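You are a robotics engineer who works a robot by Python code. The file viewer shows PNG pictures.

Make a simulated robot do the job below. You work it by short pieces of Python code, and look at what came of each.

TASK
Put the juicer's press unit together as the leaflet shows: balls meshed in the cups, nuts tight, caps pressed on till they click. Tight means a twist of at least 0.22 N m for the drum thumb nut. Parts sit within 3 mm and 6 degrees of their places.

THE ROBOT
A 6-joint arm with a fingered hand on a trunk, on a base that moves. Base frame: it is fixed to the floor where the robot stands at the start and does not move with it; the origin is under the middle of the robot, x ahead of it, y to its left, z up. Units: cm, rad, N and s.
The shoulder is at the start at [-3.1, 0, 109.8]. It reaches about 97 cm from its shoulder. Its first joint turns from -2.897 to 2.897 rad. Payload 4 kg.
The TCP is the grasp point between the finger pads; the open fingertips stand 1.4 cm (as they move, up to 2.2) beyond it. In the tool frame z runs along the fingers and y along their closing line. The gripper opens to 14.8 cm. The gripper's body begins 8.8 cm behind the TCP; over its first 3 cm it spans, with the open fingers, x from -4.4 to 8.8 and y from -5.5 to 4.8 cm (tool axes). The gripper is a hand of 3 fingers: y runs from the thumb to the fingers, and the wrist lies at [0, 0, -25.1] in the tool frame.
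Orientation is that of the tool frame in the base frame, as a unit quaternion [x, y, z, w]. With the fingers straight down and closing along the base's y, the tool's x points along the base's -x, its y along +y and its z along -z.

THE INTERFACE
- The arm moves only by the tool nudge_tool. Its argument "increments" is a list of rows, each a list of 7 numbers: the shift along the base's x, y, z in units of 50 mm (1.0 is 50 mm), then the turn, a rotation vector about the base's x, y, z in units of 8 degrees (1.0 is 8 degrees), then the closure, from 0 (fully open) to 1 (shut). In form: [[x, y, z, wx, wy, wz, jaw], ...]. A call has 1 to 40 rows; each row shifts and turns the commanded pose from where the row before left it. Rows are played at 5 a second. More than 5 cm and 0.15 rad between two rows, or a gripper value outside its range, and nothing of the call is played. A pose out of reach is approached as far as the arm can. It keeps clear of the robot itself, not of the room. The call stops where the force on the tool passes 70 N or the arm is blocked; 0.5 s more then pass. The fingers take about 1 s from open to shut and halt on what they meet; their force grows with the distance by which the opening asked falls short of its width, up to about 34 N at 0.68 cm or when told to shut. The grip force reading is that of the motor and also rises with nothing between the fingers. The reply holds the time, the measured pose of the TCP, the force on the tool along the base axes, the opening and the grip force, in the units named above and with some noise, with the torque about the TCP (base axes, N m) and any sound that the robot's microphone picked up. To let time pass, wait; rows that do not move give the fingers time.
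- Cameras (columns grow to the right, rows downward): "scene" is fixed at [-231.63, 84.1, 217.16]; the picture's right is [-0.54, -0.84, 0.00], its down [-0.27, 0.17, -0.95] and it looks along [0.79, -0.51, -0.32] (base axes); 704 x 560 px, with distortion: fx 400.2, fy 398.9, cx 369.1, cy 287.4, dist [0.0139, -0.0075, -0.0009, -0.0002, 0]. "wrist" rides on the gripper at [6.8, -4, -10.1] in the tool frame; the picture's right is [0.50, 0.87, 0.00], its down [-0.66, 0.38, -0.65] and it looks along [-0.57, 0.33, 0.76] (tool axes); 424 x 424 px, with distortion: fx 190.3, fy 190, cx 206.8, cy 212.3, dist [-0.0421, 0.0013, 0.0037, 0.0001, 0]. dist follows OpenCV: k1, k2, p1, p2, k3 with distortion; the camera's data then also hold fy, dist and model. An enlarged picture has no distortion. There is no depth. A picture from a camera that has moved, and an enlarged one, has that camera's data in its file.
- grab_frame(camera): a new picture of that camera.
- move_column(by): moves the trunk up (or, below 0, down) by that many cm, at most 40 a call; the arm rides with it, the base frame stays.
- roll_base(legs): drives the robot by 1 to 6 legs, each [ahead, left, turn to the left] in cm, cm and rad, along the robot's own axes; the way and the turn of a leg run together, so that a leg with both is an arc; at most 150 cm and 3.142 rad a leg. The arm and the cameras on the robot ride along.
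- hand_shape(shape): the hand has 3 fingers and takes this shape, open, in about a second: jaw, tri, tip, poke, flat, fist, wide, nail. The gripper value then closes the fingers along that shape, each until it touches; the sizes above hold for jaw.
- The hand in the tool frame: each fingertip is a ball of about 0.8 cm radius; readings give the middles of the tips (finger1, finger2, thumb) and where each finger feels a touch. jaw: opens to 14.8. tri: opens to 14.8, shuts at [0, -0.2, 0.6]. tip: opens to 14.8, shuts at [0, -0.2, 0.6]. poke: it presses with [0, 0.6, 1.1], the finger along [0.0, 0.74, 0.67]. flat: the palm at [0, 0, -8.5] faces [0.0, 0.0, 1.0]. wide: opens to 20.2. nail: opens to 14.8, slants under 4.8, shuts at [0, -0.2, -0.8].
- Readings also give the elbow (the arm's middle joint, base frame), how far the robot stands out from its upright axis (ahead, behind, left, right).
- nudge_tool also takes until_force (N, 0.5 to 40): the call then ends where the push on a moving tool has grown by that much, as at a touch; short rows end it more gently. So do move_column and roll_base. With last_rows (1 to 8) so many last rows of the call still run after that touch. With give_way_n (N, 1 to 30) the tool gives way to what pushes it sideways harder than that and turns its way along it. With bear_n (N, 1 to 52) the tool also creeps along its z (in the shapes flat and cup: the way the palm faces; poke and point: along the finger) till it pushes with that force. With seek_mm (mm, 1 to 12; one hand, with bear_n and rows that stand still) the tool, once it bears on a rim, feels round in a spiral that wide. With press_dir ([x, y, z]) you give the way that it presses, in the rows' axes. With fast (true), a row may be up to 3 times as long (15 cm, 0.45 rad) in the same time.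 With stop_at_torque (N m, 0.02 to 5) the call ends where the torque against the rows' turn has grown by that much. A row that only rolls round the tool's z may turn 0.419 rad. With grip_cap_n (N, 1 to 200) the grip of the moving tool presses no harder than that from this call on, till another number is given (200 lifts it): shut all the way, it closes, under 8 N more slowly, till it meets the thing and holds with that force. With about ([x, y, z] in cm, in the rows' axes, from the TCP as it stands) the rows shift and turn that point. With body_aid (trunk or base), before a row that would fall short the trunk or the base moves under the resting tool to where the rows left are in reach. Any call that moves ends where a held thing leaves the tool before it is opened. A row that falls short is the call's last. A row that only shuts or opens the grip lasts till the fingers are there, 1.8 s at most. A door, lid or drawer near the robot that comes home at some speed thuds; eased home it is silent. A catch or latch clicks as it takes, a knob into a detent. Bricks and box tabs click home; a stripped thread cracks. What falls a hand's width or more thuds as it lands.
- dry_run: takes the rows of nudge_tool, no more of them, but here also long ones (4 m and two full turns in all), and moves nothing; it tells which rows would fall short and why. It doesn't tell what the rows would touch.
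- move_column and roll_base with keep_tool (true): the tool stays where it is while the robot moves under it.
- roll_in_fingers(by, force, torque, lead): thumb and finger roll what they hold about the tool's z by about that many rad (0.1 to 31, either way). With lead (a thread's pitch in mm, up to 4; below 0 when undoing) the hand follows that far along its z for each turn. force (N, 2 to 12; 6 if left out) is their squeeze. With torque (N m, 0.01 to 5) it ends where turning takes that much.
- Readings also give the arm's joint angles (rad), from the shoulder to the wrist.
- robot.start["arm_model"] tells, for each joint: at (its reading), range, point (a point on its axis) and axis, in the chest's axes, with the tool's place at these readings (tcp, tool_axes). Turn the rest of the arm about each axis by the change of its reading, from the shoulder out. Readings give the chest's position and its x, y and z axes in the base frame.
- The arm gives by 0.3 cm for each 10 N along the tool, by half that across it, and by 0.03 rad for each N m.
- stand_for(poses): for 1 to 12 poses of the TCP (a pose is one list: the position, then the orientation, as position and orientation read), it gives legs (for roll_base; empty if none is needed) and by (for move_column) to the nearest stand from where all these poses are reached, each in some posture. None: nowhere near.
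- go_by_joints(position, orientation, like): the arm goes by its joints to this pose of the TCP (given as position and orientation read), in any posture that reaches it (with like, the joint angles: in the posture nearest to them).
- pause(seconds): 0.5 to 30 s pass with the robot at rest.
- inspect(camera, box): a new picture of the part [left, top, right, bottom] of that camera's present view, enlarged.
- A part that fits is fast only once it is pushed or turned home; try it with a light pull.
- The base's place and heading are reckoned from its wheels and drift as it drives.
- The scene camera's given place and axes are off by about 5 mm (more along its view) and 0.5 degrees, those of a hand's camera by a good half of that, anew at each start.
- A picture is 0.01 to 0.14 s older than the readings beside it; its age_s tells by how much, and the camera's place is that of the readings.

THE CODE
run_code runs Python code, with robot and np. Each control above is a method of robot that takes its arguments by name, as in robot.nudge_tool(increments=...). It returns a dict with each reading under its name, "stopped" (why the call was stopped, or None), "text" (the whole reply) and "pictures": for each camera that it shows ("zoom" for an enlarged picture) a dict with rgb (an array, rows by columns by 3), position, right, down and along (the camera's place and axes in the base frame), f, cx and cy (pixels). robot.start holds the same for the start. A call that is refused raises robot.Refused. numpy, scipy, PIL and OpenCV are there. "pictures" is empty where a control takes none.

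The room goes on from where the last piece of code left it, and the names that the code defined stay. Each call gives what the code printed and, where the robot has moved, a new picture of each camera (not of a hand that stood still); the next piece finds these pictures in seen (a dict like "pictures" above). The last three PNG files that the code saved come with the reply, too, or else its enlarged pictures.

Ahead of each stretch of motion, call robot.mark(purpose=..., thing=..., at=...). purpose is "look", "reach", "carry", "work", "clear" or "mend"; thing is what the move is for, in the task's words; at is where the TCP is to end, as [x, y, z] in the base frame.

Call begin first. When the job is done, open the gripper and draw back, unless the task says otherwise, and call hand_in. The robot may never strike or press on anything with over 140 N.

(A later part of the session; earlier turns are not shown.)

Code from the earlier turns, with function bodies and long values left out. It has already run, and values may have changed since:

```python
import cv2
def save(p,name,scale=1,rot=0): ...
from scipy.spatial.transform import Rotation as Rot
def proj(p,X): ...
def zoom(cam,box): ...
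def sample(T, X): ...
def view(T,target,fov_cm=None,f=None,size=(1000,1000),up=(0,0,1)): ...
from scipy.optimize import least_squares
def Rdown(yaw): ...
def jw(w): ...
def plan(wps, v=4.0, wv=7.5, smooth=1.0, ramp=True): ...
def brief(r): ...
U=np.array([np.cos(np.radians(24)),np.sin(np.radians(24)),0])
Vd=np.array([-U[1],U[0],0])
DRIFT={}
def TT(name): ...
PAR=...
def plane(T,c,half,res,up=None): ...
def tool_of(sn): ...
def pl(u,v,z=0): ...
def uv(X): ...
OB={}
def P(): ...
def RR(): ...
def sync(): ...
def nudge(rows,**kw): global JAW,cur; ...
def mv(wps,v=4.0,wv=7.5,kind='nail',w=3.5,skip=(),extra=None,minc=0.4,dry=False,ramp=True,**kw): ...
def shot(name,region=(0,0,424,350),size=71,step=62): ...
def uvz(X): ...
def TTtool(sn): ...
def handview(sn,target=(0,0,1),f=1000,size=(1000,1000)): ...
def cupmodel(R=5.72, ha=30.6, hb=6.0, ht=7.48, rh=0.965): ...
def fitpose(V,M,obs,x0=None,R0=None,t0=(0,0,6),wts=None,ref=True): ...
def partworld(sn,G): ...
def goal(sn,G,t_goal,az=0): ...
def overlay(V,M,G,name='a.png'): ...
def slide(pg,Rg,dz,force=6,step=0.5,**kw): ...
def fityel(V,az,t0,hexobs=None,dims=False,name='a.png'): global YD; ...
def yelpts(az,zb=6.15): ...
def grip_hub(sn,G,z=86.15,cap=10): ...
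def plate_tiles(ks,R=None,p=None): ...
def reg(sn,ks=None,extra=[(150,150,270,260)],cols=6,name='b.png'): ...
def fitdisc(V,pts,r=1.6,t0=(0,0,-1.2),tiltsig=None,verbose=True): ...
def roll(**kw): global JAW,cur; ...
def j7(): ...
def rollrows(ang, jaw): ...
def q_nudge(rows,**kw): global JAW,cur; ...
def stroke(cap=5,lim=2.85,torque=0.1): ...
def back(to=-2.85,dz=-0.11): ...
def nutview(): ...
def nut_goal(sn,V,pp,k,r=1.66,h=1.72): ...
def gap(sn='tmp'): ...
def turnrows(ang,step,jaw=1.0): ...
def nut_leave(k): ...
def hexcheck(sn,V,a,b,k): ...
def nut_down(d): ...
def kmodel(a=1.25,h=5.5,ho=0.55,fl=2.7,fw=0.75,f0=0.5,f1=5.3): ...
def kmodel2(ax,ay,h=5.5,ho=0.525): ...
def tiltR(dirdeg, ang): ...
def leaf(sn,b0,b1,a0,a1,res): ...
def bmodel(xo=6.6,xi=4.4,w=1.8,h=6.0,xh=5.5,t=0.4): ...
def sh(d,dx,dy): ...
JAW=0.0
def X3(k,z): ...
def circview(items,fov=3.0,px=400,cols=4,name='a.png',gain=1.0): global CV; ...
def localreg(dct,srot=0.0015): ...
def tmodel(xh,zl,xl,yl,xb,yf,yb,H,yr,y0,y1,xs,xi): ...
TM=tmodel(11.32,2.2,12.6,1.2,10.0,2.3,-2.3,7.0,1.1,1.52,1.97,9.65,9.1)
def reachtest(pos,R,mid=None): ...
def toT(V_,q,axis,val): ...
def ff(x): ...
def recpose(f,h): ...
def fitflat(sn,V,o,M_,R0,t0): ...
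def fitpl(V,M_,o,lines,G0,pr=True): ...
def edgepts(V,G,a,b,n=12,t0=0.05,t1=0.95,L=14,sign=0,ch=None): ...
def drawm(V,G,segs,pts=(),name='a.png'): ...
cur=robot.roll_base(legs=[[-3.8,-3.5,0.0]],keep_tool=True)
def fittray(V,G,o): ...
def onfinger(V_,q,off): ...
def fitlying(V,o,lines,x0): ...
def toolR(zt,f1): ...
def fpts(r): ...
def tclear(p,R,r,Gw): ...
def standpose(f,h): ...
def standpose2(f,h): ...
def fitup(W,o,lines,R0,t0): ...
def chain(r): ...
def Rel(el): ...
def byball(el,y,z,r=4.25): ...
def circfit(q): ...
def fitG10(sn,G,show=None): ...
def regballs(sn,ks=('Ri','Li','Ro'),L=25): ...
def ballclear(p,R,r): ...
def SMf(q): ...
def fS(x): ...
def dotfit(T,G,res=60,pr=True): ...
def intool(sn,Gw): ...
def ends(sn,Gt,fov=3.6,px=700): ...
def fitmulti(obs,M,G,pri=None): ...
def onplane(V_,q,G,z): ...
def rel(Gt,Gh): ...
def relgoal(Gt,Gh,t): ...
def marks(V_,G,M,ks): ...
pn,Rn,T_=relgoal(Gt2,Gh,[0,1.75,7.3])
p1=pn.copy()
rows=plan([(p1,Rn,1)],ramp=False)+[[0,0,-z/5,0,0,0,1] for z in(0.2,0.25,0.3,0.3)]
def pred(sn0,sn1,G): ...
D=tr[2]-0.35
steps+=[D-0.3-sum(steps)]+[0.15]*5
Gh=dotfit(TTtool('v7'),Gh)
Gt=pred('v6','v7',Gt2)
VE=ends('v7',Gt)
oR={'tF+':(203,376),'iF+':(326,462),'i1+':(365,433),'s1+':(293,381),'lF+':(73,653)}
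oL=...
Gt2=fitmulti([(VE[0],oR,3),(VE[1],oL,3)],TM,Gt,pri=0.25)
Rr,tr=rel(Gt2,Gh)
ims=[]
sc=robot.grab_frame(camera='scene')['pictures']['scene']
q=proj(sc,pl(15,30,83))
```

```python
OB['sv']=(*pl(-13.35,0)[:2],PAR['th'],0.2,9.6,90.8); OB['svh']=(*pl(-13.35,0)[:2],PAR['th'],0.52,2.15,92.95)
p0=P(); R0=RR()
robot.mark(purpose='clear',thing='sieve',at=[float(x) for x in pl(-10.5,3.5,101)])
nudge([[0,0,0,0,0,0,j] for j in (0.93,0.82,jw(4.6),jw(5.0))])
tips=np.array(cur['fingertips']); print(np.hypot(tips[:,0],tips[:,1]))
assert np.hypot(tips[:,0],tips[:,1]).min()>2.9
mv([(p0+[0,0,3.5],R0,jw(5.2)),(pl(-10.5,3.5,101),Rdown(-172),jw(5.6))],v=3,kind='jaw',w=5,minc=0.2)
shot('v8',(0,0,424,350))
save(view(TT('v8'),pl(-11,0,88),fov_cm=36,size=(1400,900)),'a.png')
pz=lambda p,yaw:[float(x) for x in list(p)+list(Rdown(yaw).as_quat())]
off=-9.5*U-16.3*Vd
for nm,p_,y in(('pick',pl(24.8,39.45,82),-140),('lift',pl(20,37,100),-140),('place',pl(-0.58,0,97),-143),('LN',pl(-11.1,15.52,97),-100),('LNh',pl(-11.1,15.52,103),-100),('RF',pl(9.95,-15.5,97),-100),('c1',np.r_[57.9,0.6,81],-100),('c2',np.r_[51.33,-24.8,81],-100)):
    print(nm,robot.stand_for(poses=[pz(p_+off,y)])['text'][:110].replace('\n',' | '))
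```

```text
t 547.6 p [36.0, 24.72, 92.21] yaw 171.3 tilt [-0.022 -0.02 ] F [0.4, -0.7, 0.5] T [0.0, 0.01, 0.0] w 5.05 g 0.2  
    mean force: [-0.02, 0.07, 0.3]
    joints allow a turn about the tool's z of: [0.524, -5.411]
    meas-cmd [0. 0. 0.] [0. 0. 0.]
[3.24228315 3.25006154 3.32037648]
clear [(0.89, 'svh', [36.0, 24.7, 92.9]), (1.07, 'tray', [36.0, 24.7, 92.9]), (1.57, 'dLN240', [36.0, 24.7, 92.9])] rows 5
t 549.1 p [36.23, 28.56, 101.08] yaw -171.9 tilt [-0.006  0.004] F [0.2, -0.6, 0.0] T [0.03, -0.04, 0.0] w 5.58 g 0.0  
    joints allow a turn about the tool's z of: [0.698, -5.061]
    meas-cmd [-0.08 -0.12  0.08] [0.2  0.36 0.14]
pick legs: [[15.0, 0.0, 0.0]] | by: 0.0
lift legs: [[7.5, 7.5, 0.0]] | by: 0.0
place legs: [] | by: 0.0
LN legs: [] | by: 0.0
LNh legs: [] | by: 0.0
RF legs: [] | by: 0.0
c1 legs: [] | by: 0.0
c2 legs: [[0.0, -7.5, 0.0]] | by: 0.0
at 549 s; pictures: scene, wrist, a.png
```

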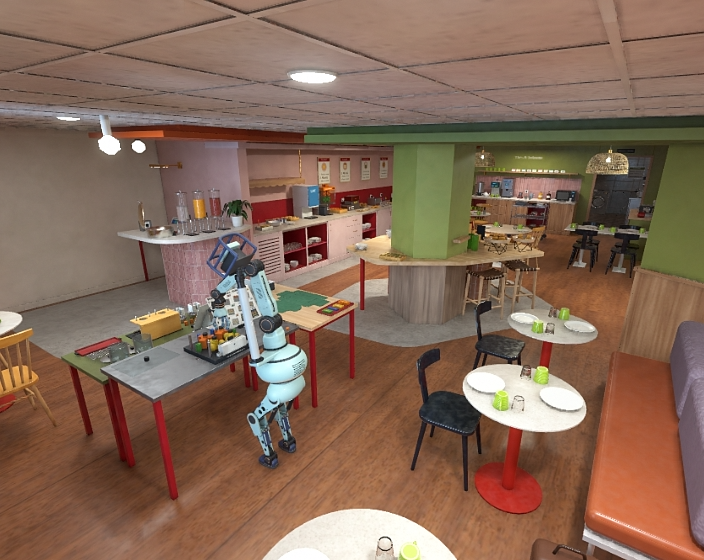

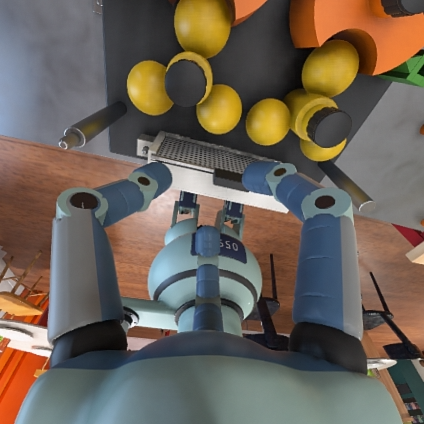

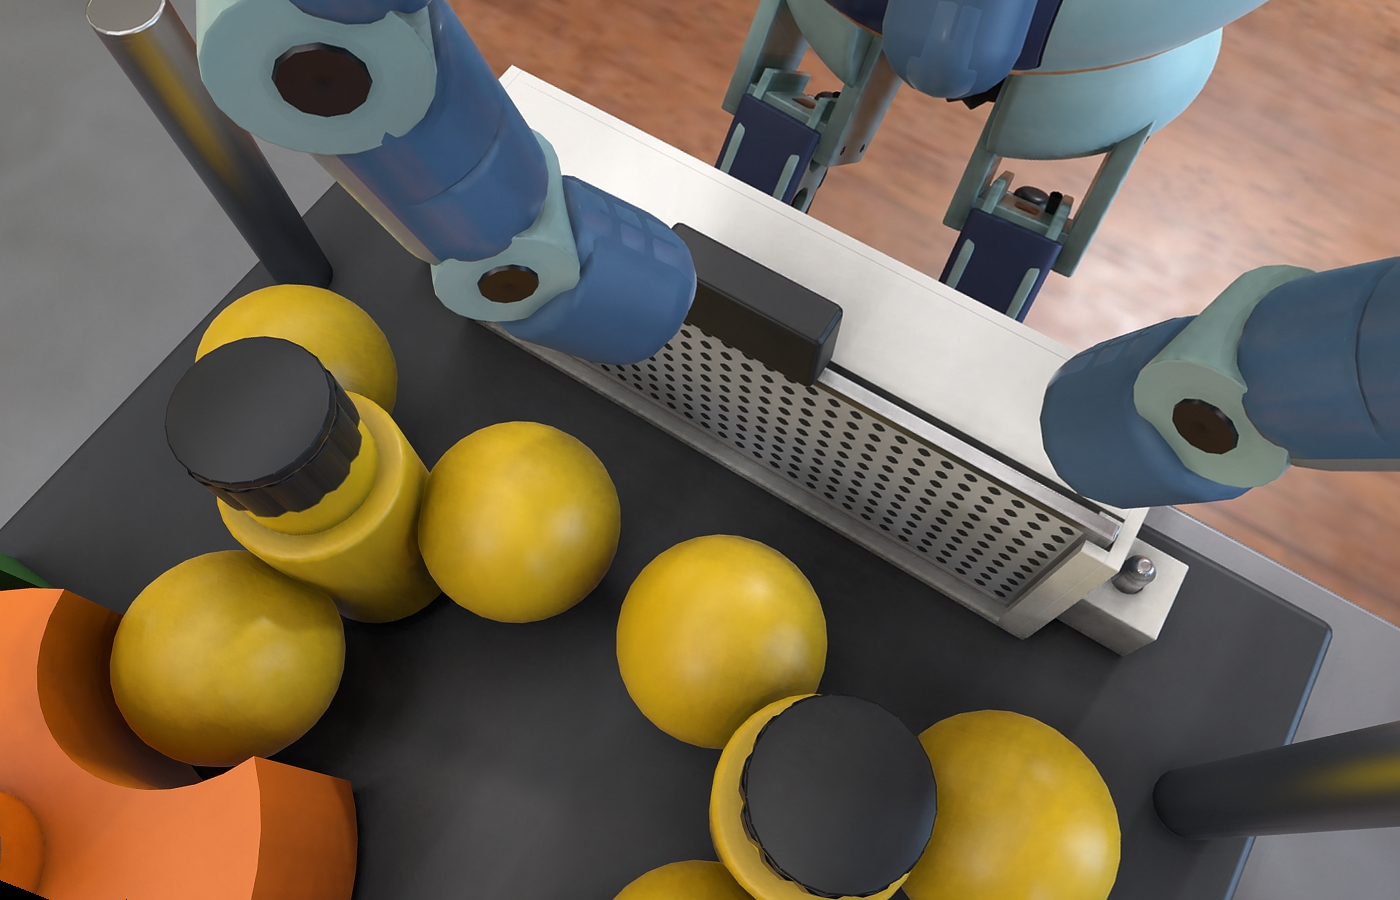

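```python
def dry(wps,off,v=4.5):
    rows=plan([(p_+off,R_,JAW) for p_,R_ in wps],v=v,wv=8,ramp=False)
    if len(rows)>40:
        rows=plan([(p_+off,R_,JAW) for p_,R_ in wps],v=9,wv=16,ramp=False)
    return len(rows),robot.dry_run(increments=rows)['text'][:260].replace('\n',' | ')
for du,dv in((9.5,16.3),(9.5,18),(10.3,18)):
    off=-du*U-dv*Vd; print(du,dv)
    print(' pick',dry([(pl(22,37,99),Rdown(-140)),(pl(24.8,39.45,90),Rdown(-140)),(pl(24.8,39.45,82),Rdown(-140))],off))
    print(' place',dry([(pl(18,36,101),Rdown(-140)),(pl(-0.58,0,101),Rdown(-143)),(pl(-0.58,0,97),Rdown(-143))],off))
    print(' c2',dry([(np.r_[51.33,-24.8,90],Rdown(-140)),(np.r_[51.33,-24.8,80.5],Rdown(-140))],off))
    print(' LN',dry([(pl(-11.1,15.52,102)-off,Rdown(-140))][:0]+[(pl(-11.1,15.52,102),Rdown(-140)),(pl(-11.1,15.52,95.5),Rdown(-140))],off))
print(cur['text'])
```

```text
9.5 16.3
 pick (11, 'every row is in reach | fingertips at the last pose, as now bent (base frame): [[55.6, 57.4, 81.4], [51.0, 53.6, 81.5], [49.8, 59.6, 81.5]]')
 place (16, 'every row is in reach | fingertips at the last pose, as now bent (base frame): [[48.1, 11.0, 96.4], [43.3, 7.4, 96.5], [42.4, 13.5, 96.5]]')
 c2 (19, 'every row is in reach | fingertips at the last pose, as now bent (base frame): [[52.6, -43.1, 80.0], [48.0, -47.0, 80.0], [46.8, -40.9, 80.0]]')
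 LN (6, 'every row is in reach | fingertips at the last pose, as now bent (base frame): [[32.2, 21.2, 94.9], [27.6, 17.3, 95.0], [26.4, 23.4, 95.0]]')
9.5 18
 pick (11, 'every row is in reach | fingertips at the last pose, as now bent (base frame): [[56.3, 55.9, 81.4], [51.7, 52.0, 81.4], [50.5, 58.1, 81.4]]')
 place (16, 'every row is in reach | fingertips at the last pose, as now bent (base frame): [[48.7, 9.3, 96.4], [43.9, 5.7, 96.5], [43.1, 11.9, 96.5]]')
 c2 (19, 'every row is in reach | fingertips at the last pose, as now bent (base frame): [[53.3, -44.6, 79.9], [48.7, -48.5, 80.0], [47.5, -42.4, 80.0]]')
 LN (6, 'every row is in reach | fingertips at the last pose, as now bent (base frame): [[32.9, 19.6, 94.9], [28.3, 15.8, 95.0], [27.1, 21.8, 95.0]]')
10.3 18
 pick (10, 'every row is in reach | fingertips at the last pose, as now bent (base frame): [[55.6, 55.5, 81.4], [51.0, 51.7, 81.5], [49.8, 57.8, 81.5]]')
 place (16, 'every row is in reach | fingertips at the last pose, as now bent (base frame): [[48.0, 9.0, 96.4], [43.2, 5.4, 96.5], [42.4, 11.6, 96.5]]')
 c2 (19, 'every row is in reach | fingertips at the last pose, as now bent (base frame): [[52.4, -45.0, 79.9], [47.8, -48.9, 80.0], [46.7, -42.8, 80.0]]')
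 LN (6, 'every row is in reach | fingertips at the last pose, as now bent (base frame): [[32.1, 19.3, 94.9], [27.5, 15.5, 95.0], [26.4, 21.5, 95.0]]')
time_s: 549.1
position: [36.23, 28.56, 101.08]
orientation: [0.998, 0.071, -0.003, -0.002]
contact_force: [0.2, -0.6, 0.0]
wrist_torque: [0.03, -0.04, 0.0]
grip_width: 5.58
grip_force: 0.0
shape: jaw
fingertips: [[3.0, 1.76, 0.57], [-2.99, 1.75, 0.59], [0.06, -3.55, 0.59]]
joint angles: [-0.293, 0.021, 0.0, 2.122, -0.052, 0.852, 2.166]
elbow: [15.25, 9.43, 146.24]
joints allow a turn about the tool's z of: [0.698, -5.061]
trunk travel left (down, up): [-25.0, 6.7]
robot x, y, heading: [9.24, 5.25, 0.41]
stands out: [44.5, 29.3, 34.9, 26.0]
chest position: [3.89, 3.0, 110.19]
chest axes: [[0.9058, 0.3947, -0.1541], [-0.3995, 0.9167, 0.0], [0.1413, 0.0615, 0.9881]]
at 549 s; pictures: scene, wrist
```

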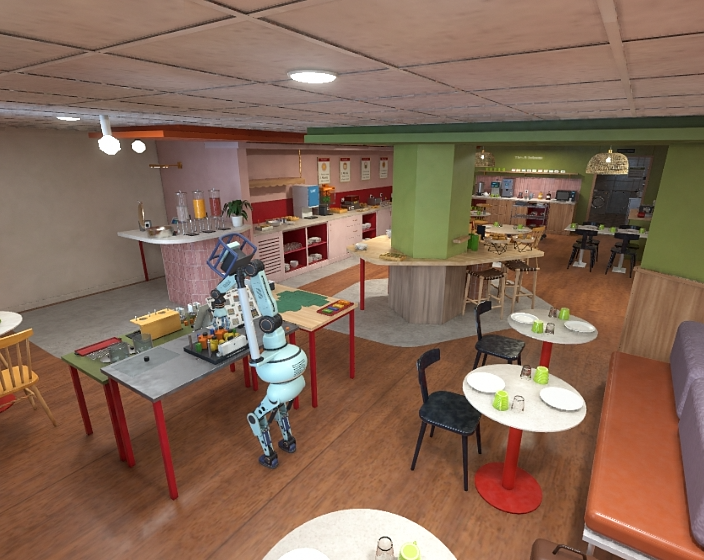

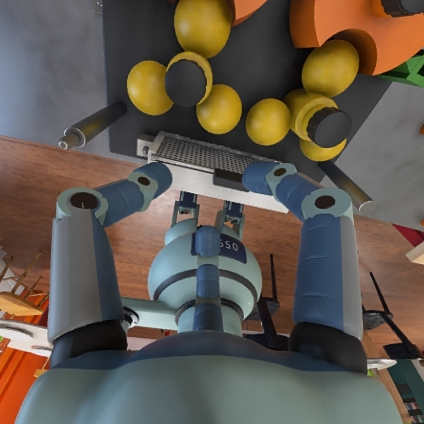

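```python
robot.mark(purpose='reach',thing='clear cover',at=[float(x) for x in pl(24.8,39.45,82.1)])
cur=robot.roll_base(legs=[[9.5,17.5,0]]); STAND=4; sync(); brief(cur); print(cur['robot x, y, heading'] if 'robot x, y, heading' in cur else cur['text'])
print(uvz(P()),DRIFT)
assert not cur['stopped']
OB['knob']=(*pl(24.8,39.45)[:2],1.5,83.7); OB['cover']=(*pl(24.8,39.45)[:2],PAR['th']+0.05,12.2,17.2,80.5)
Rc=Rdown(-140)
mv([(pl(8,27,101),Rdown(-160),jw(5.6)),(pl(21,36.5,95),Rc,jw(5.6)),(pl(24.8,39.45,89),Rc,jw(5.6))],v=4,kind='jaw',w=5.6)
shot('c0',(0,0,424,350))
im,pc=plane(TT('c0'),pl(24.8,39.45,80.4),(22,17),32); save(im,'a.png')
```

```text
t 551.4 p [38.32, 48.21, 100.98] yaw -172.2 tilt [-0.006  0.004] F [0.0, -0.4, 0.0] T [0.05, -0.02, -0.01] w 5.58 g 0.0  
[11.28, 25.44, 0.41]
[ -0.88  20.61 100.98] {0: array([-0.13372412, -0.10593315, -0.00625297]), 1: array([0., 0., 0.])}
clear [(4.25, 'knob', [54.4, 75.7, 89.0]), (7.0, 'cover', [54.4, 75.7, 89.0]), (7.52, 'postLF', [41.2, 53.0, 101.0])] rows 11
t 553.9 p [54.25, 75.92, 88.89] yaw -139.8 tilt [0.001 0.003] F [0.1, 0.0, 0.5] T [0.02, 0.02, 0.0] w 5.58 g 0.1  
    joints allow a turn about the tool's z of: [1.222, -4.712]
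    meas-cmd [-0.13  0.21 -0.11] [ 0.15 -0.07  0.24]
at 554 s; pictures: scene, wrist, a.png
```

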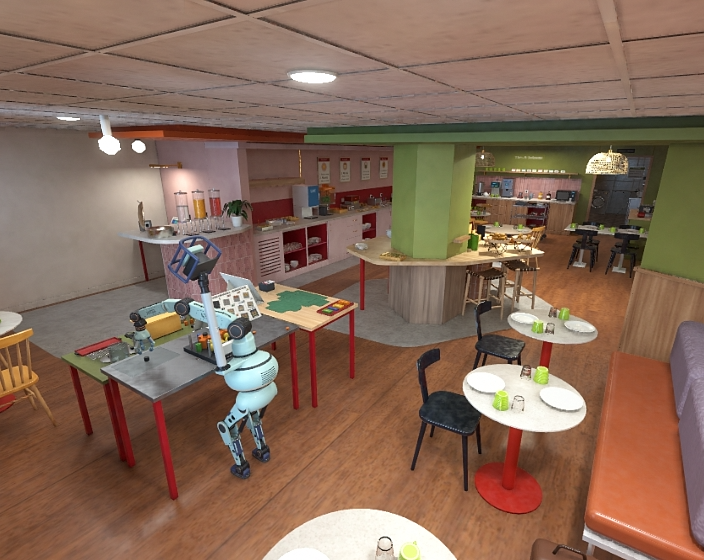

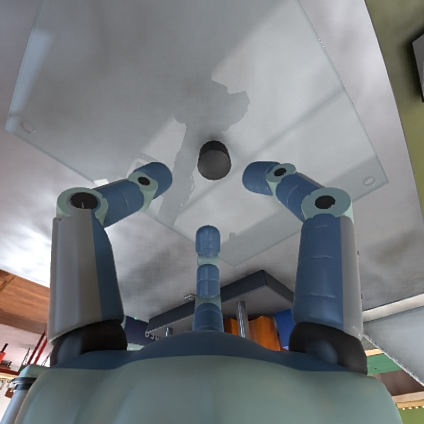

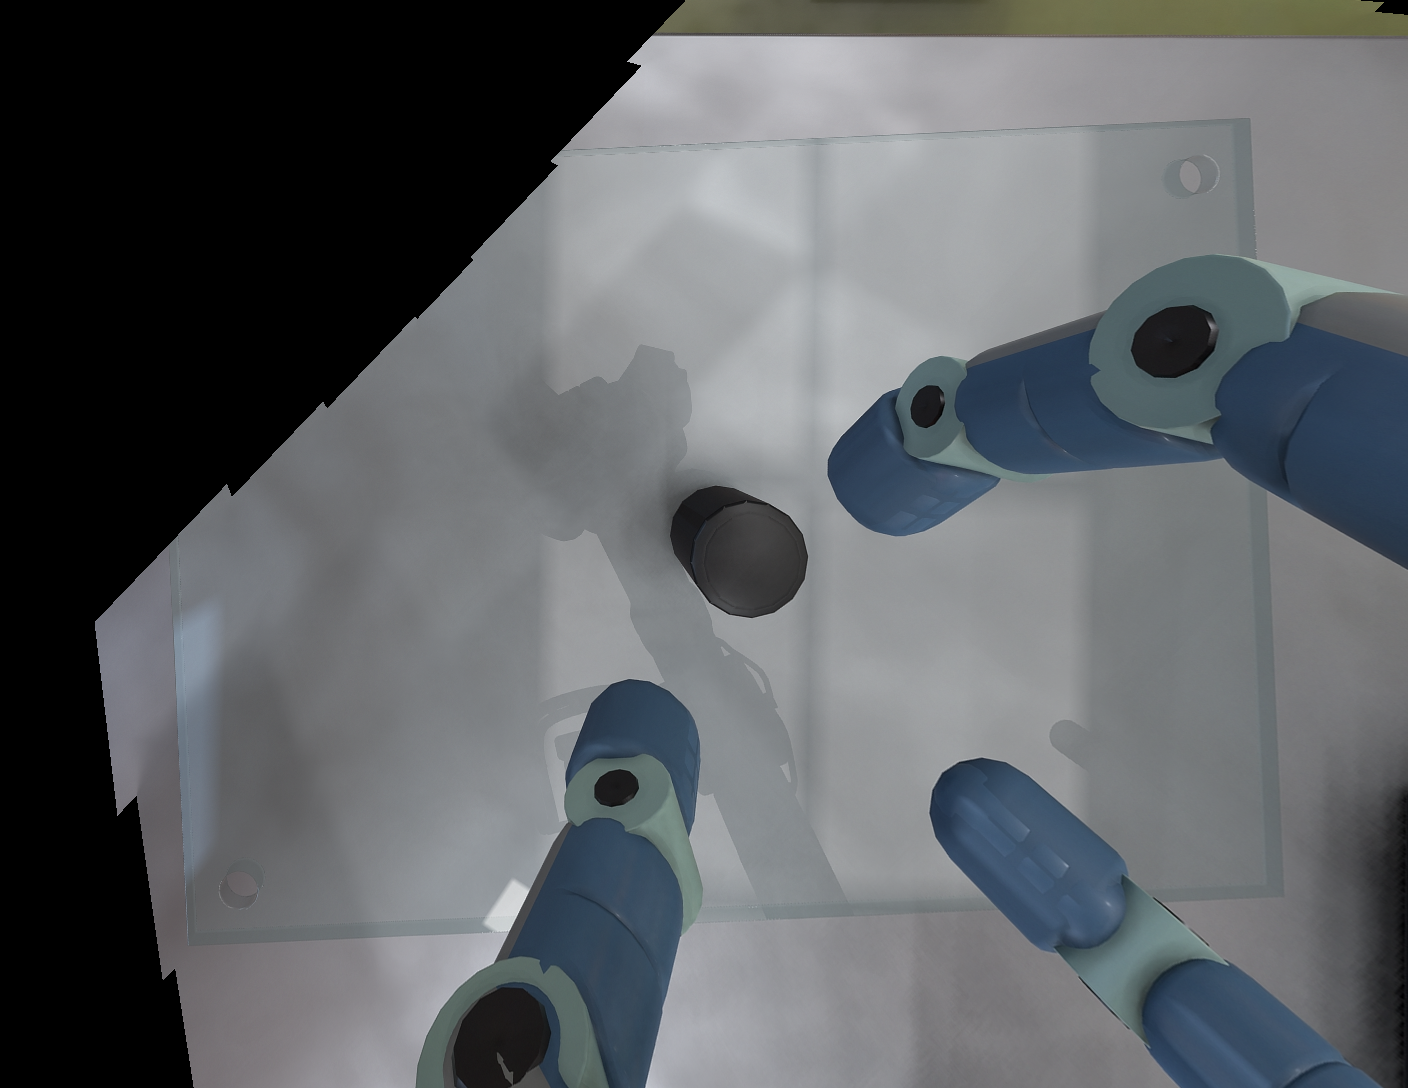

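```python
kc=pc(719.3,531.5); hR=pc(1199.5,174); hL=pc(239,889); print(uvz(kc),uvz(hR),uvz(hL),uvz(TT('c0')[0]['position']),uvz(tool_of('c0')[0]),uvz(P()))
circview([('c0',kc,1.5),('c0',kc+[0,0,2.6],1.5),('c0',hR,0.62),('c0',hL,0.62),('s17',pl(24.8,39.45,80.4),1.5),('s17',pl(24.8,39.45,83.0),1.5)],fov=4,px=460,cols=3)
sc=robot.grab_frame(camera='scene')['pictures']['scene']; q=proj(sc,kc+[0,0,4]); save(zoom('scene',[q[0]-22,q[1]-22,q[0]+22,q[1]+14]),'b.png')
```

```text
[25.19 38.97 80.4 ] [36.36 23.97 80.4 ] [14.02 53.98 80.4 ] [30.38 45.45 99.18] [24.74 39.46 89.  ] [24.8  39.45 89.  ]
at 554 s; pictures: a.png, b.png
```

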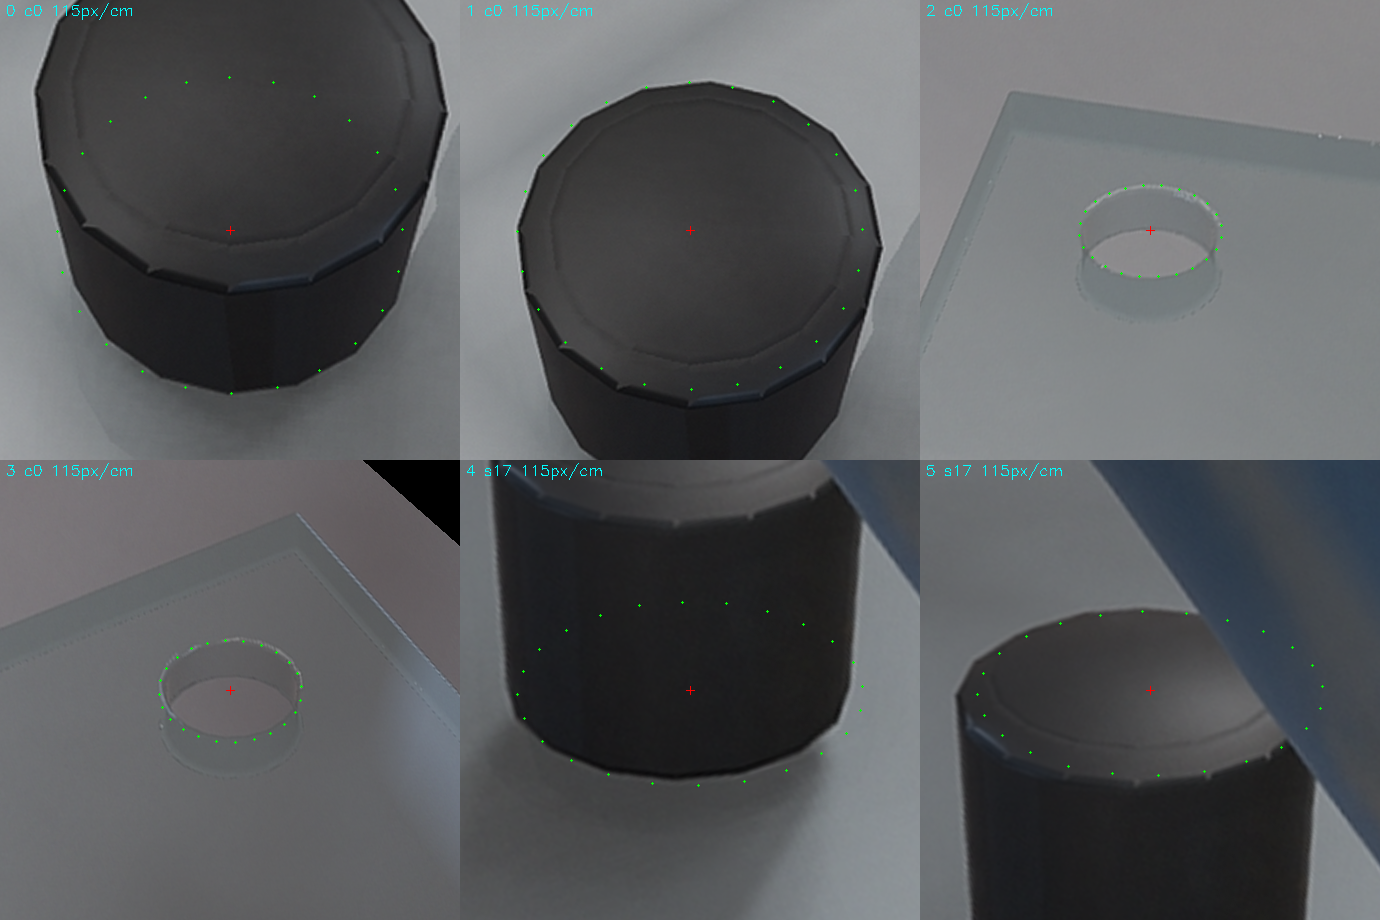

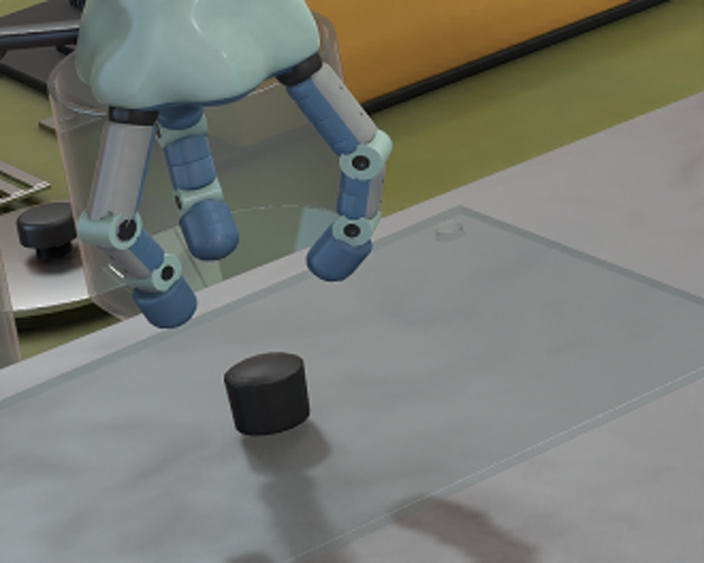

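```python
pg=pl(25.23,38.98,82.08); Rg=Rdown(-132.2)
robot.mark(purpose='reach',thing='clear cover',at=[float(x) for x in pg])
mv([(pg+[0,0,3.2],Rg,jw(5.2)),(pg,Rg,jw(4.4))],v=1.8,kind='jaw',w=4.4,skip=('knob','cover'),until_force=6)
assert not cur['stopped']
nudge([[0,0,0,0,0,0,j] for j in (jw(3.4),1,1,1,1,1)],grip_cap_n=28)
print(cur['fingertips'],cur.get('touch'))
shot('c1',(0,0,424,330))
im,pc1=plane(TT('c1'),pl(24.8,39.45,80.4),(22,17),32); save(im,'a.png')
```

```text
clear [(16.57, 'plate', [55.0, 75.5, 82.1]), (19.98, 'postLF', [55.0, 75.5, 85.2]), (24.36, 'kL', [55.0, 75.5, 84.5])] rows 6
t 557.2 p [54.99, 75.48, 82.23] yaw -132.2 tilt [0. 0.] F [0.9, -0.3, 0.8] T [0.01, 0.02, 0.01] w 4.43 g 0.0  
    joints allow a turn about the tool's z of: [1.396, -4.538]
    meas-cmd [0.03 0.03 0.15] [ 0. -0. -0.]
t 559.6 p [54.93, 75.47, 82.02] yaw -132.2 tilt [0. 0.] F [0.3, -0.6, 0.0] T [-0.01, -0.01, 0.02] w 3.11 g 19.7  
    mean force: [0.51, -0.39, 0.07]
    touch: [[1.24, 0.74, 0.39], [-1.19, 0.72, 0.43], [0.05, -1.66, 0.41]]
    joints allow a turn about the tool's z of: [1.396, -4.538]
    meas-cmd [-0.03  0.02 -0.06] [ 0. -0. -0.]
[[1.66, 0.97, 0.46], [-1.69, 0.88, 0.44], [0.03, -2.28, 0.54]] [[1.24, 0.74, 0.39], [-1.19, 0.72, 0.43], [0.05, -1.66, 0.41]]
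at 560 s; pictures: scene, wrist, a.png
```

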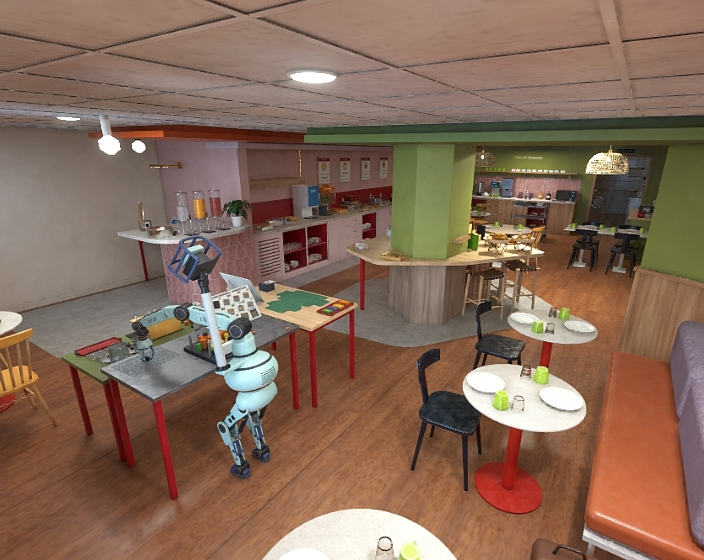

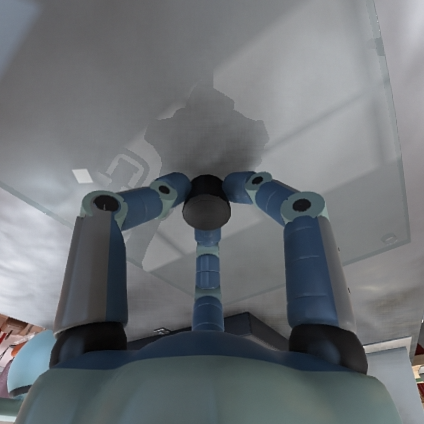

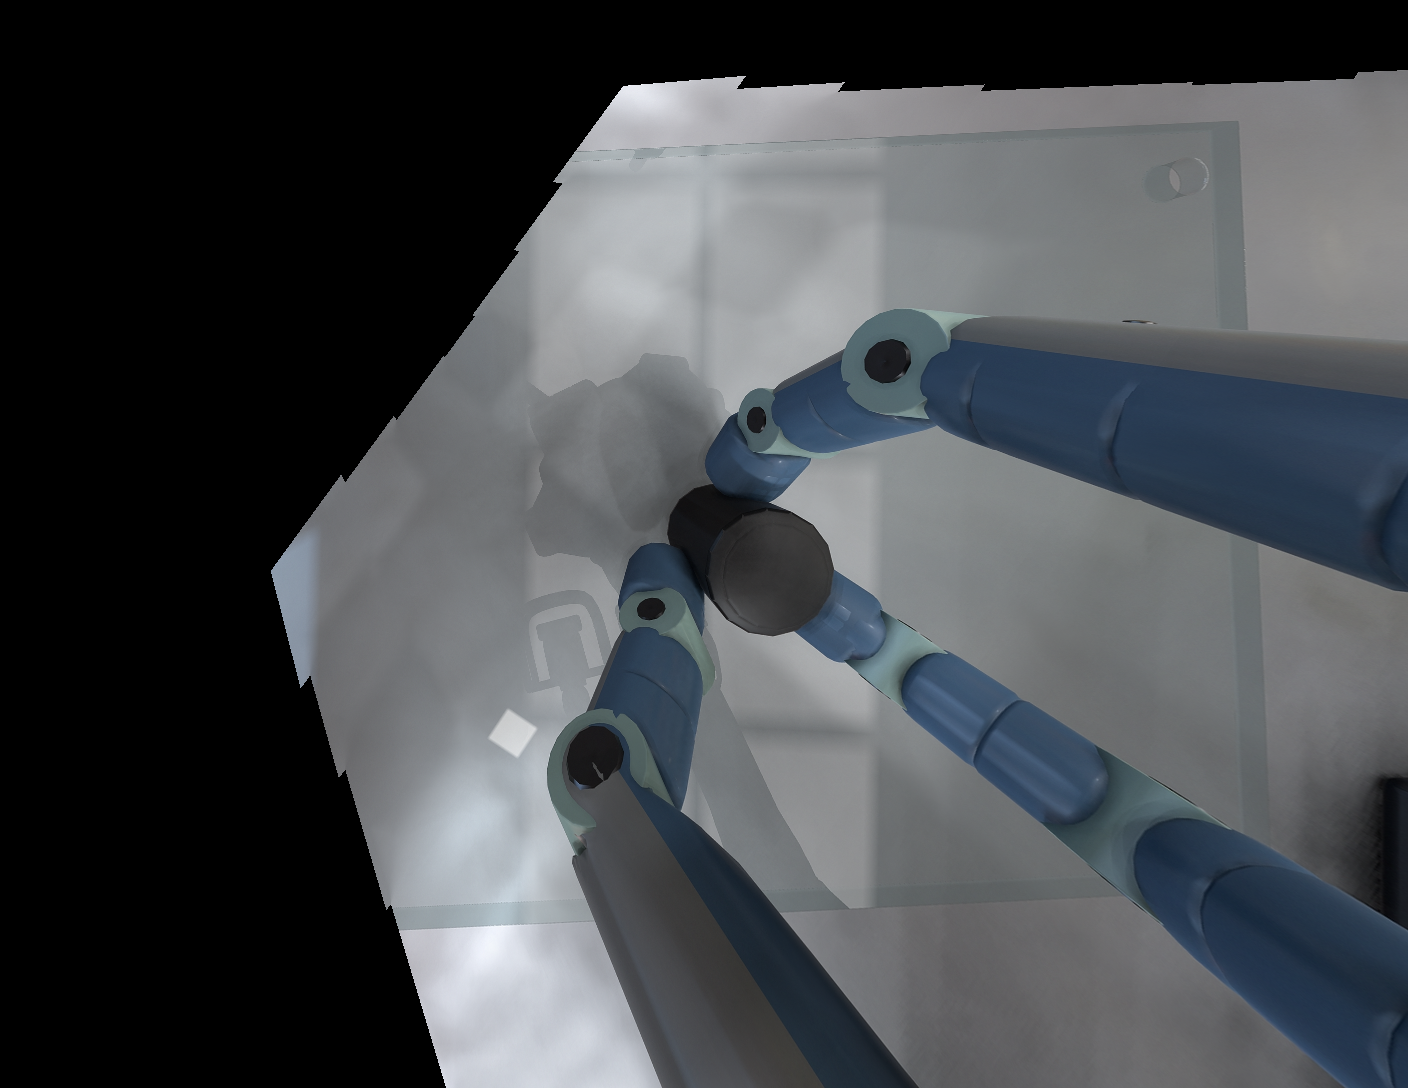

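```python
robot.mark(purpose='carry',thing='clear cover',at=[float(x) for x in pl(-0.58,0,96.7)])
nudge([[0,0,z/5,0,0,0,1] for z in (0,0,0.15,0.25,0.35,0.5,0.7,0.7,0.4,0,0)])
print(cur['fingertips'],cur.get('touch'))
shot('c2',(0,0,424,330))
p_,M_=tool_of('c2')
im,pc2=plane(TT('c2'),pl(24.8,39.45,p_[2]-1.6),(22,17),32); save(im,'a.png')
sc=robot.grab_frame(camera='scene')['pictures']['scene']; q=proj(sc,kc+[0,0,3]); save(zoom('scene',[q[0]-48,q[1]-30,q[0]+48,q[1]+30]),'b.png',1.6)
```

```text
t 561.9 p [54.91, 75.58, 85.25] yaw -132.2 tilt [0. 0.] F [0.1, 0.2, -5.1] T [-0.05, -0.02, -0.01] w 3.11 g 28.2  
    mean force: [-0.03, 0.1, -4.86]
    touch: [[1.24, 0.75, 0.47], [-1.2, 0.68, 0.4], [0.0, -1.73, 0.46]]
    joints allow a turn about the tool's z of: [1.396, -4.538]
    meas-cmd [-0.05  0.13  0.12] [ 0. -0. -0.]
[[1.66, 0.97, 0.46], [-1.6, 1.02, 0.38], [0.01, -2.16, 0.48]] [[1.24, 0.75, 0.47], [-1.2, 0.68, 0.4], [0.0, -1.73, 0.46]]
at 562 s; pictures: scene, wrist, a.png, b.png
```

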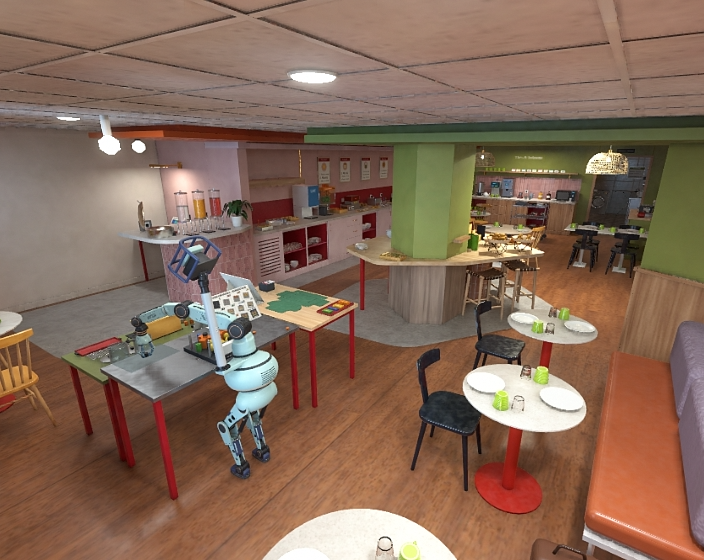

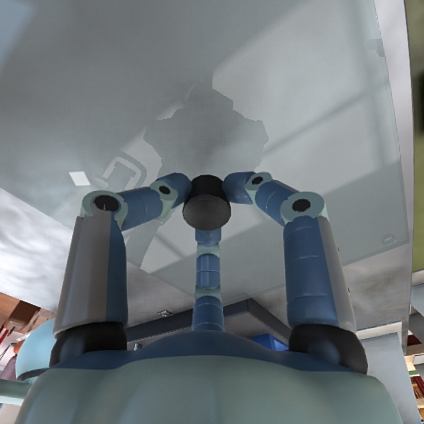

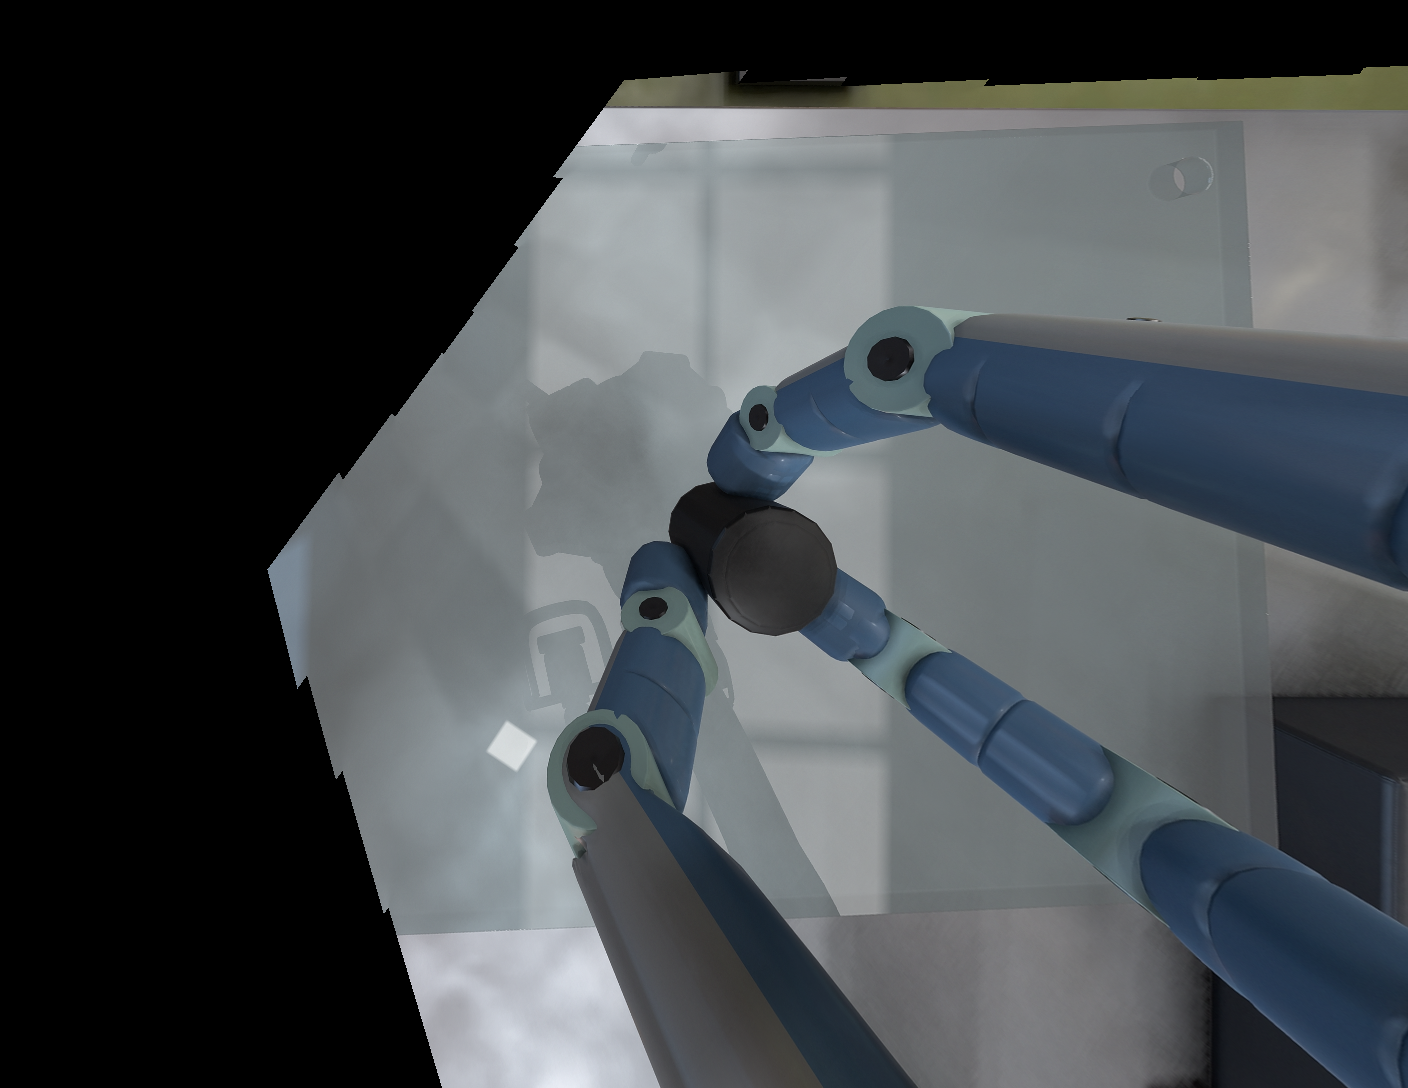

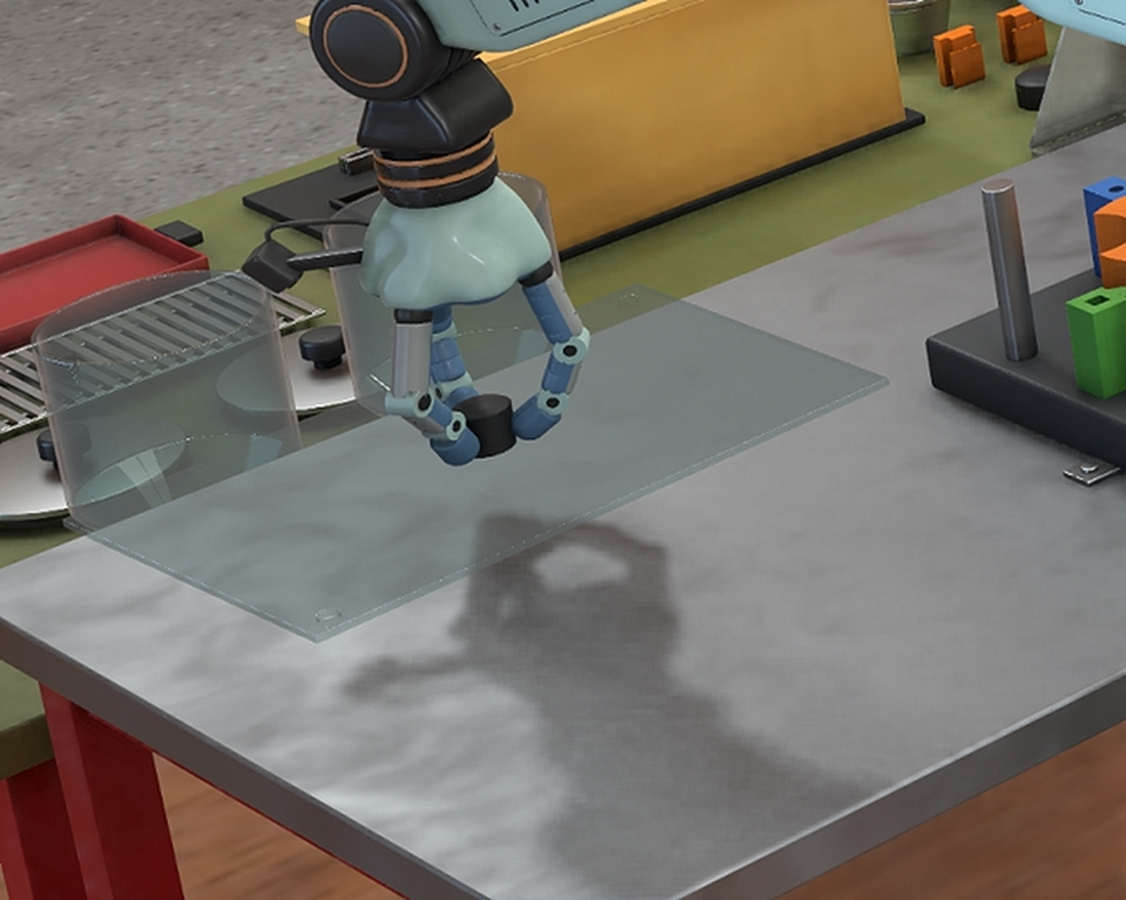

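```python
from scipy.ndimage import map_coordinates as mc, gaussian_filter1d as gf1
CA,CB,CT=12.175,17.15,0.5
def cplane(T,G,x0,x1,y0,y1,res,z=CT):
    xs=x1-np.arange(int((x1-x0)*res))/res; ys=y1-np.arange(int((y1-y0)*res))/res
    X=np.stack(np.broadcast_arrays(xs[:,None],ys[None,:],z),-1)
    return sample(T,G[0].apply(X.reshape(-1,3)).reshape(X.shape)+G[1]),(lambda c,r,z=z:G[0].apply([x1-r/res,y1-c/res,z])+G[1])
def cedges(T,G,spec,L=0.35):
    out=[]
    for ax,sg,rng in spec:
        for c in rng:
            s_=np.arange(-L,L+1e-6,0.01); t_=c+np.linspace(-0.3,0.3,13)
            X=np.zeros((len(t_),len(s_),3)); X[...,2]=CT; X[...,ax]=sg*((CA,CB)[ax]+s_[None,:]); X[...,1-ax]=t_[:,None]
            g=sample(T,G[0].apply(X.reshape(-1,3)).reshape(X.shape)+G[1]).astype(float)
            pr=gf1(g.mean(0),2.5,axis=0); d=np.linalg.norm(np.gradient(pr,axis=0),axis=1); j=np.argmax(d)
            if 3<j<len(s_)-4 and g.mean(2).min()>0:
                x=np.array([0,0,CT]); x[ax]=sg*((CA,CB)[ax]+s_[j]); x[1-ax]=c; out.append((ax,sg,G[0].apply(x)+G[1],s_[j]))
    return out
def cfit(o,E,pts,G,tp=None):
    o=np.array(o,float)
    def f(x):
        R=G[0]*Rot.from_rotvec(x[:3]); oo=R.inv().apply(o-x[3:]); e=[]
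        for ax,sg,X,_ in E:
            d=R.inv().apply(X-o); h=oo+d*(CT-oo[2])/d[2]; e.append((sg*h[ax]-(CA,CB)[ax])/0.04)
        for m,X,sg_ in pts:
            d=R.inv().apply(X-o); h=oo+d*(m[2]-oo[2])/d[2]; e+=list((h[:2]-m[:2])/sg_)
        return np.array(e)
    s=least_squares(f,np.r_[0,0,0,G[1]],loss='soft_l1'); sd=np.sqrt(np.diag(np.linalg.inv(s.jac.T@s.jac)))
    print('rot',np.degrees(s.x[:3]).round(2),np.degrees(sd[:3]).round(2),'t',s.x[3:].round(3),sd[3:].round(3),'res',s.fun.round(1))
    return G[0]*Rot.from_rotvec(s.x[:3]),s.x[3:]
Gcw=(Rot.from_euler('z',PAR['th']+np.radians(2.56)),pl(25.19,38.98,79.9))
spec0=[(0,1,np.arange(-15.5,3,1.5)),(1,-1,list(np.arange(-11,0,1.2))+[8.5,9.5,10.5,11.3]),(0,-1,list(np.arange(-15,-1,1.5))+[9,11,13,15]),(1,1,np.arange(-11,-1,1.5))]
G0=intool('c0',Gcw); T=TTtool('c0'); E=cedges(T,G0,spec0)
G0=cfit(T[0]['position'],E,[],G0); partworld('c0',G0)
for nm,h_ in(('R',hR),('L',hL),('k',pl(25.145,39.01,80.4))):
    p_,M_=tool_of('c0'); d=G0[0].inv().apply(M_.T@(h_-p_)-np.array(T[0]['position'])); oo=G0[0].inv().apply(np.array(T[0]['position'])-G0[1]); print(nm,(oo+d*(CT-oo[2])/d[2]).round(3))
spec=[(0,1,np.arange(-15.5,3,1.5)),(1,-1,list(np.arange(-8,-1.5,1.0))+[6.8,7.8,8.8,9.8,11.3]),(0,-1,list(np.arange(-10,-2.5,1.2))+[5.5,6.5,7.5,8.5,9.5])]
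G1=pred('c0','c1',G0); T=TTtool('c1')
for L in(0.5,0.2): G1=cfit(T[0]['position'],cedges(T,G1,spec,L),[],G1)
partworld('c1',G1)
G2=G1; T=TTtool('c2')
for L in(0.4,0.2): G2=cfit(T[0]['position'],cedges(T,G2,spec,L),[],G2)
partworld('c2',G2)
ims=[]
for sn,G in(('c0',G0),('c1',G1),('c2',G2)):
    a,_=cplane(TTtool(sn),G,8.5,12.5,-17.5,-13.5,110); b,_=cplane(TTtool(sn),G,-2,2,-2,2,110,z=2.95)
    a=a.copy();b=b.copy(); cv2.circle(a,(int(2.02*110),int(1.975*110)),int(0.62*110),(255,0,0),1); cv2.circle(b,(220,220),int(1.57*110),(255,0,0),1); ims.append(np.vstack([a,b]))
save(np.hstack(ims),'a.png')
```

```text
rot [-0.05 -0.1   0.07] [0.1  0.09 0.08] t [0.273 0.527 9.091] [0.014 0.034 0.011] res [ 0.1 -0.1 -0.   0.   0.1  0.1 -0.1 -0.   0.  -0.1 -0.1 -0.   0.   0.
 -0.  -0.  -0.1 -0.1  0.1  0.1  0.1  0.  -0.   0.   0.  -0.  -0.   0.2
  0.4 -0.4 -2.1  0.1  0.1  0.3  0.1  0.1  0.  -0.  -0.  -0.  -0.6  0.3
  0.5  0.4  0.1 -0.3 -0.3]
c0 tool [54.31 75.7  89.  ] part origin [54.889 75.468 79.91 ] uv [25.171 39.021] az(plate) 2.63 axis tilt deg (U,V) [-0.1   0.05]
R [ 10.48  -15.504   0.5  ]
L [-10.474  15.467   0.5  ]
k [-0.023 -0.007  0.5  ]
rot [0.1  0.07 0.03] [0.07 0.06 0.08] t [ 0.05  -0.108  2.112] [0.018 0.042 0.01 ] res [ 0.1  0.1  0.   0.   0.  -0.  -0.  -1.1  0.2  0.2  0.2 -0.1  0.1 -0.4
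 -0.1  0.   0.1  0.2  0.3  0.1 -0.3 -0.2  0.2 -0.   0.1 -0.   0.1  0.1
 -0.   0.1 -0.7  0.2  0.3  0.  -0.1 -0.1  0. ]
rot [-0.  0.  0.] [0.07 0.06 0.09] t [ 0.047 -0.105  2.114] [0.018 0.043 0.01 ] res [ 0.   0.   0.   0.   0.   0.   0.  -1.2  0.3  0.1  0.1  0.1  0.1 -0.3
 -0.  -0.  -0.   0.2  0.2  0.2 -0.3 -0.3 -0.  -0.   0.3  0.   0.   0.
  0.   0.  -0.5  0.3  0.3  0.  -0.2  0.   0. ]
c1 tool [54.94 75.39 81.88] part origin [54.894 75.497 79.764] uv [25.188 39.045] az(plate) 2.66 axis tilt deg (U,V) [-0.02 -0.04]
rot [ 0.04  0.17 -0.29] [0.08 0.07 0.1 ] t [ 0.05  -0.129  2.103] [0.018 0.048 0.01 ] res [10.1 -0.4 -0.3 -0.3 -0.2 -0.2 -0.1  0.2 -0.   0.   0.1  0.1  0.2 -0.3
 -0.1  0.2  0.2  0.   0.   0.  -0.  -0.3  0.   0.   0.1 -0.1  0.   0.1
  0.   0.1 -0.5  0.1  0.2  0.1 -0.1  0.  -0.1]
rot [ 0.03  0.02 -0.05] [0.07 0.06 0.08] t [ 0.046 -0.111  2.104] [0.018 0.043 0.009] res [-0.1 -0.1  0.1  0.1  0.  -0.  -0.1  0.1  0.1  0.  -0.  -0.  -0.1 -0.4
  0.1  0.1  0.1  0.1  0.1  0.1 -0.2 -0.2  0.   0.   0.2 -0.  -0.  -0.
 -0.   0.2 -0.5  0.2  0.3  0.  -0.2  0.   0. ]
c2 tool [55.03 75.45 85.16] part origin [54.972 75.555 83.052] uv [25.282 39.067] az(plate) 2.27 axis tilt deg (U,V) [ 0.3  -0.13]
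at 562 s; pictures: a.png
```

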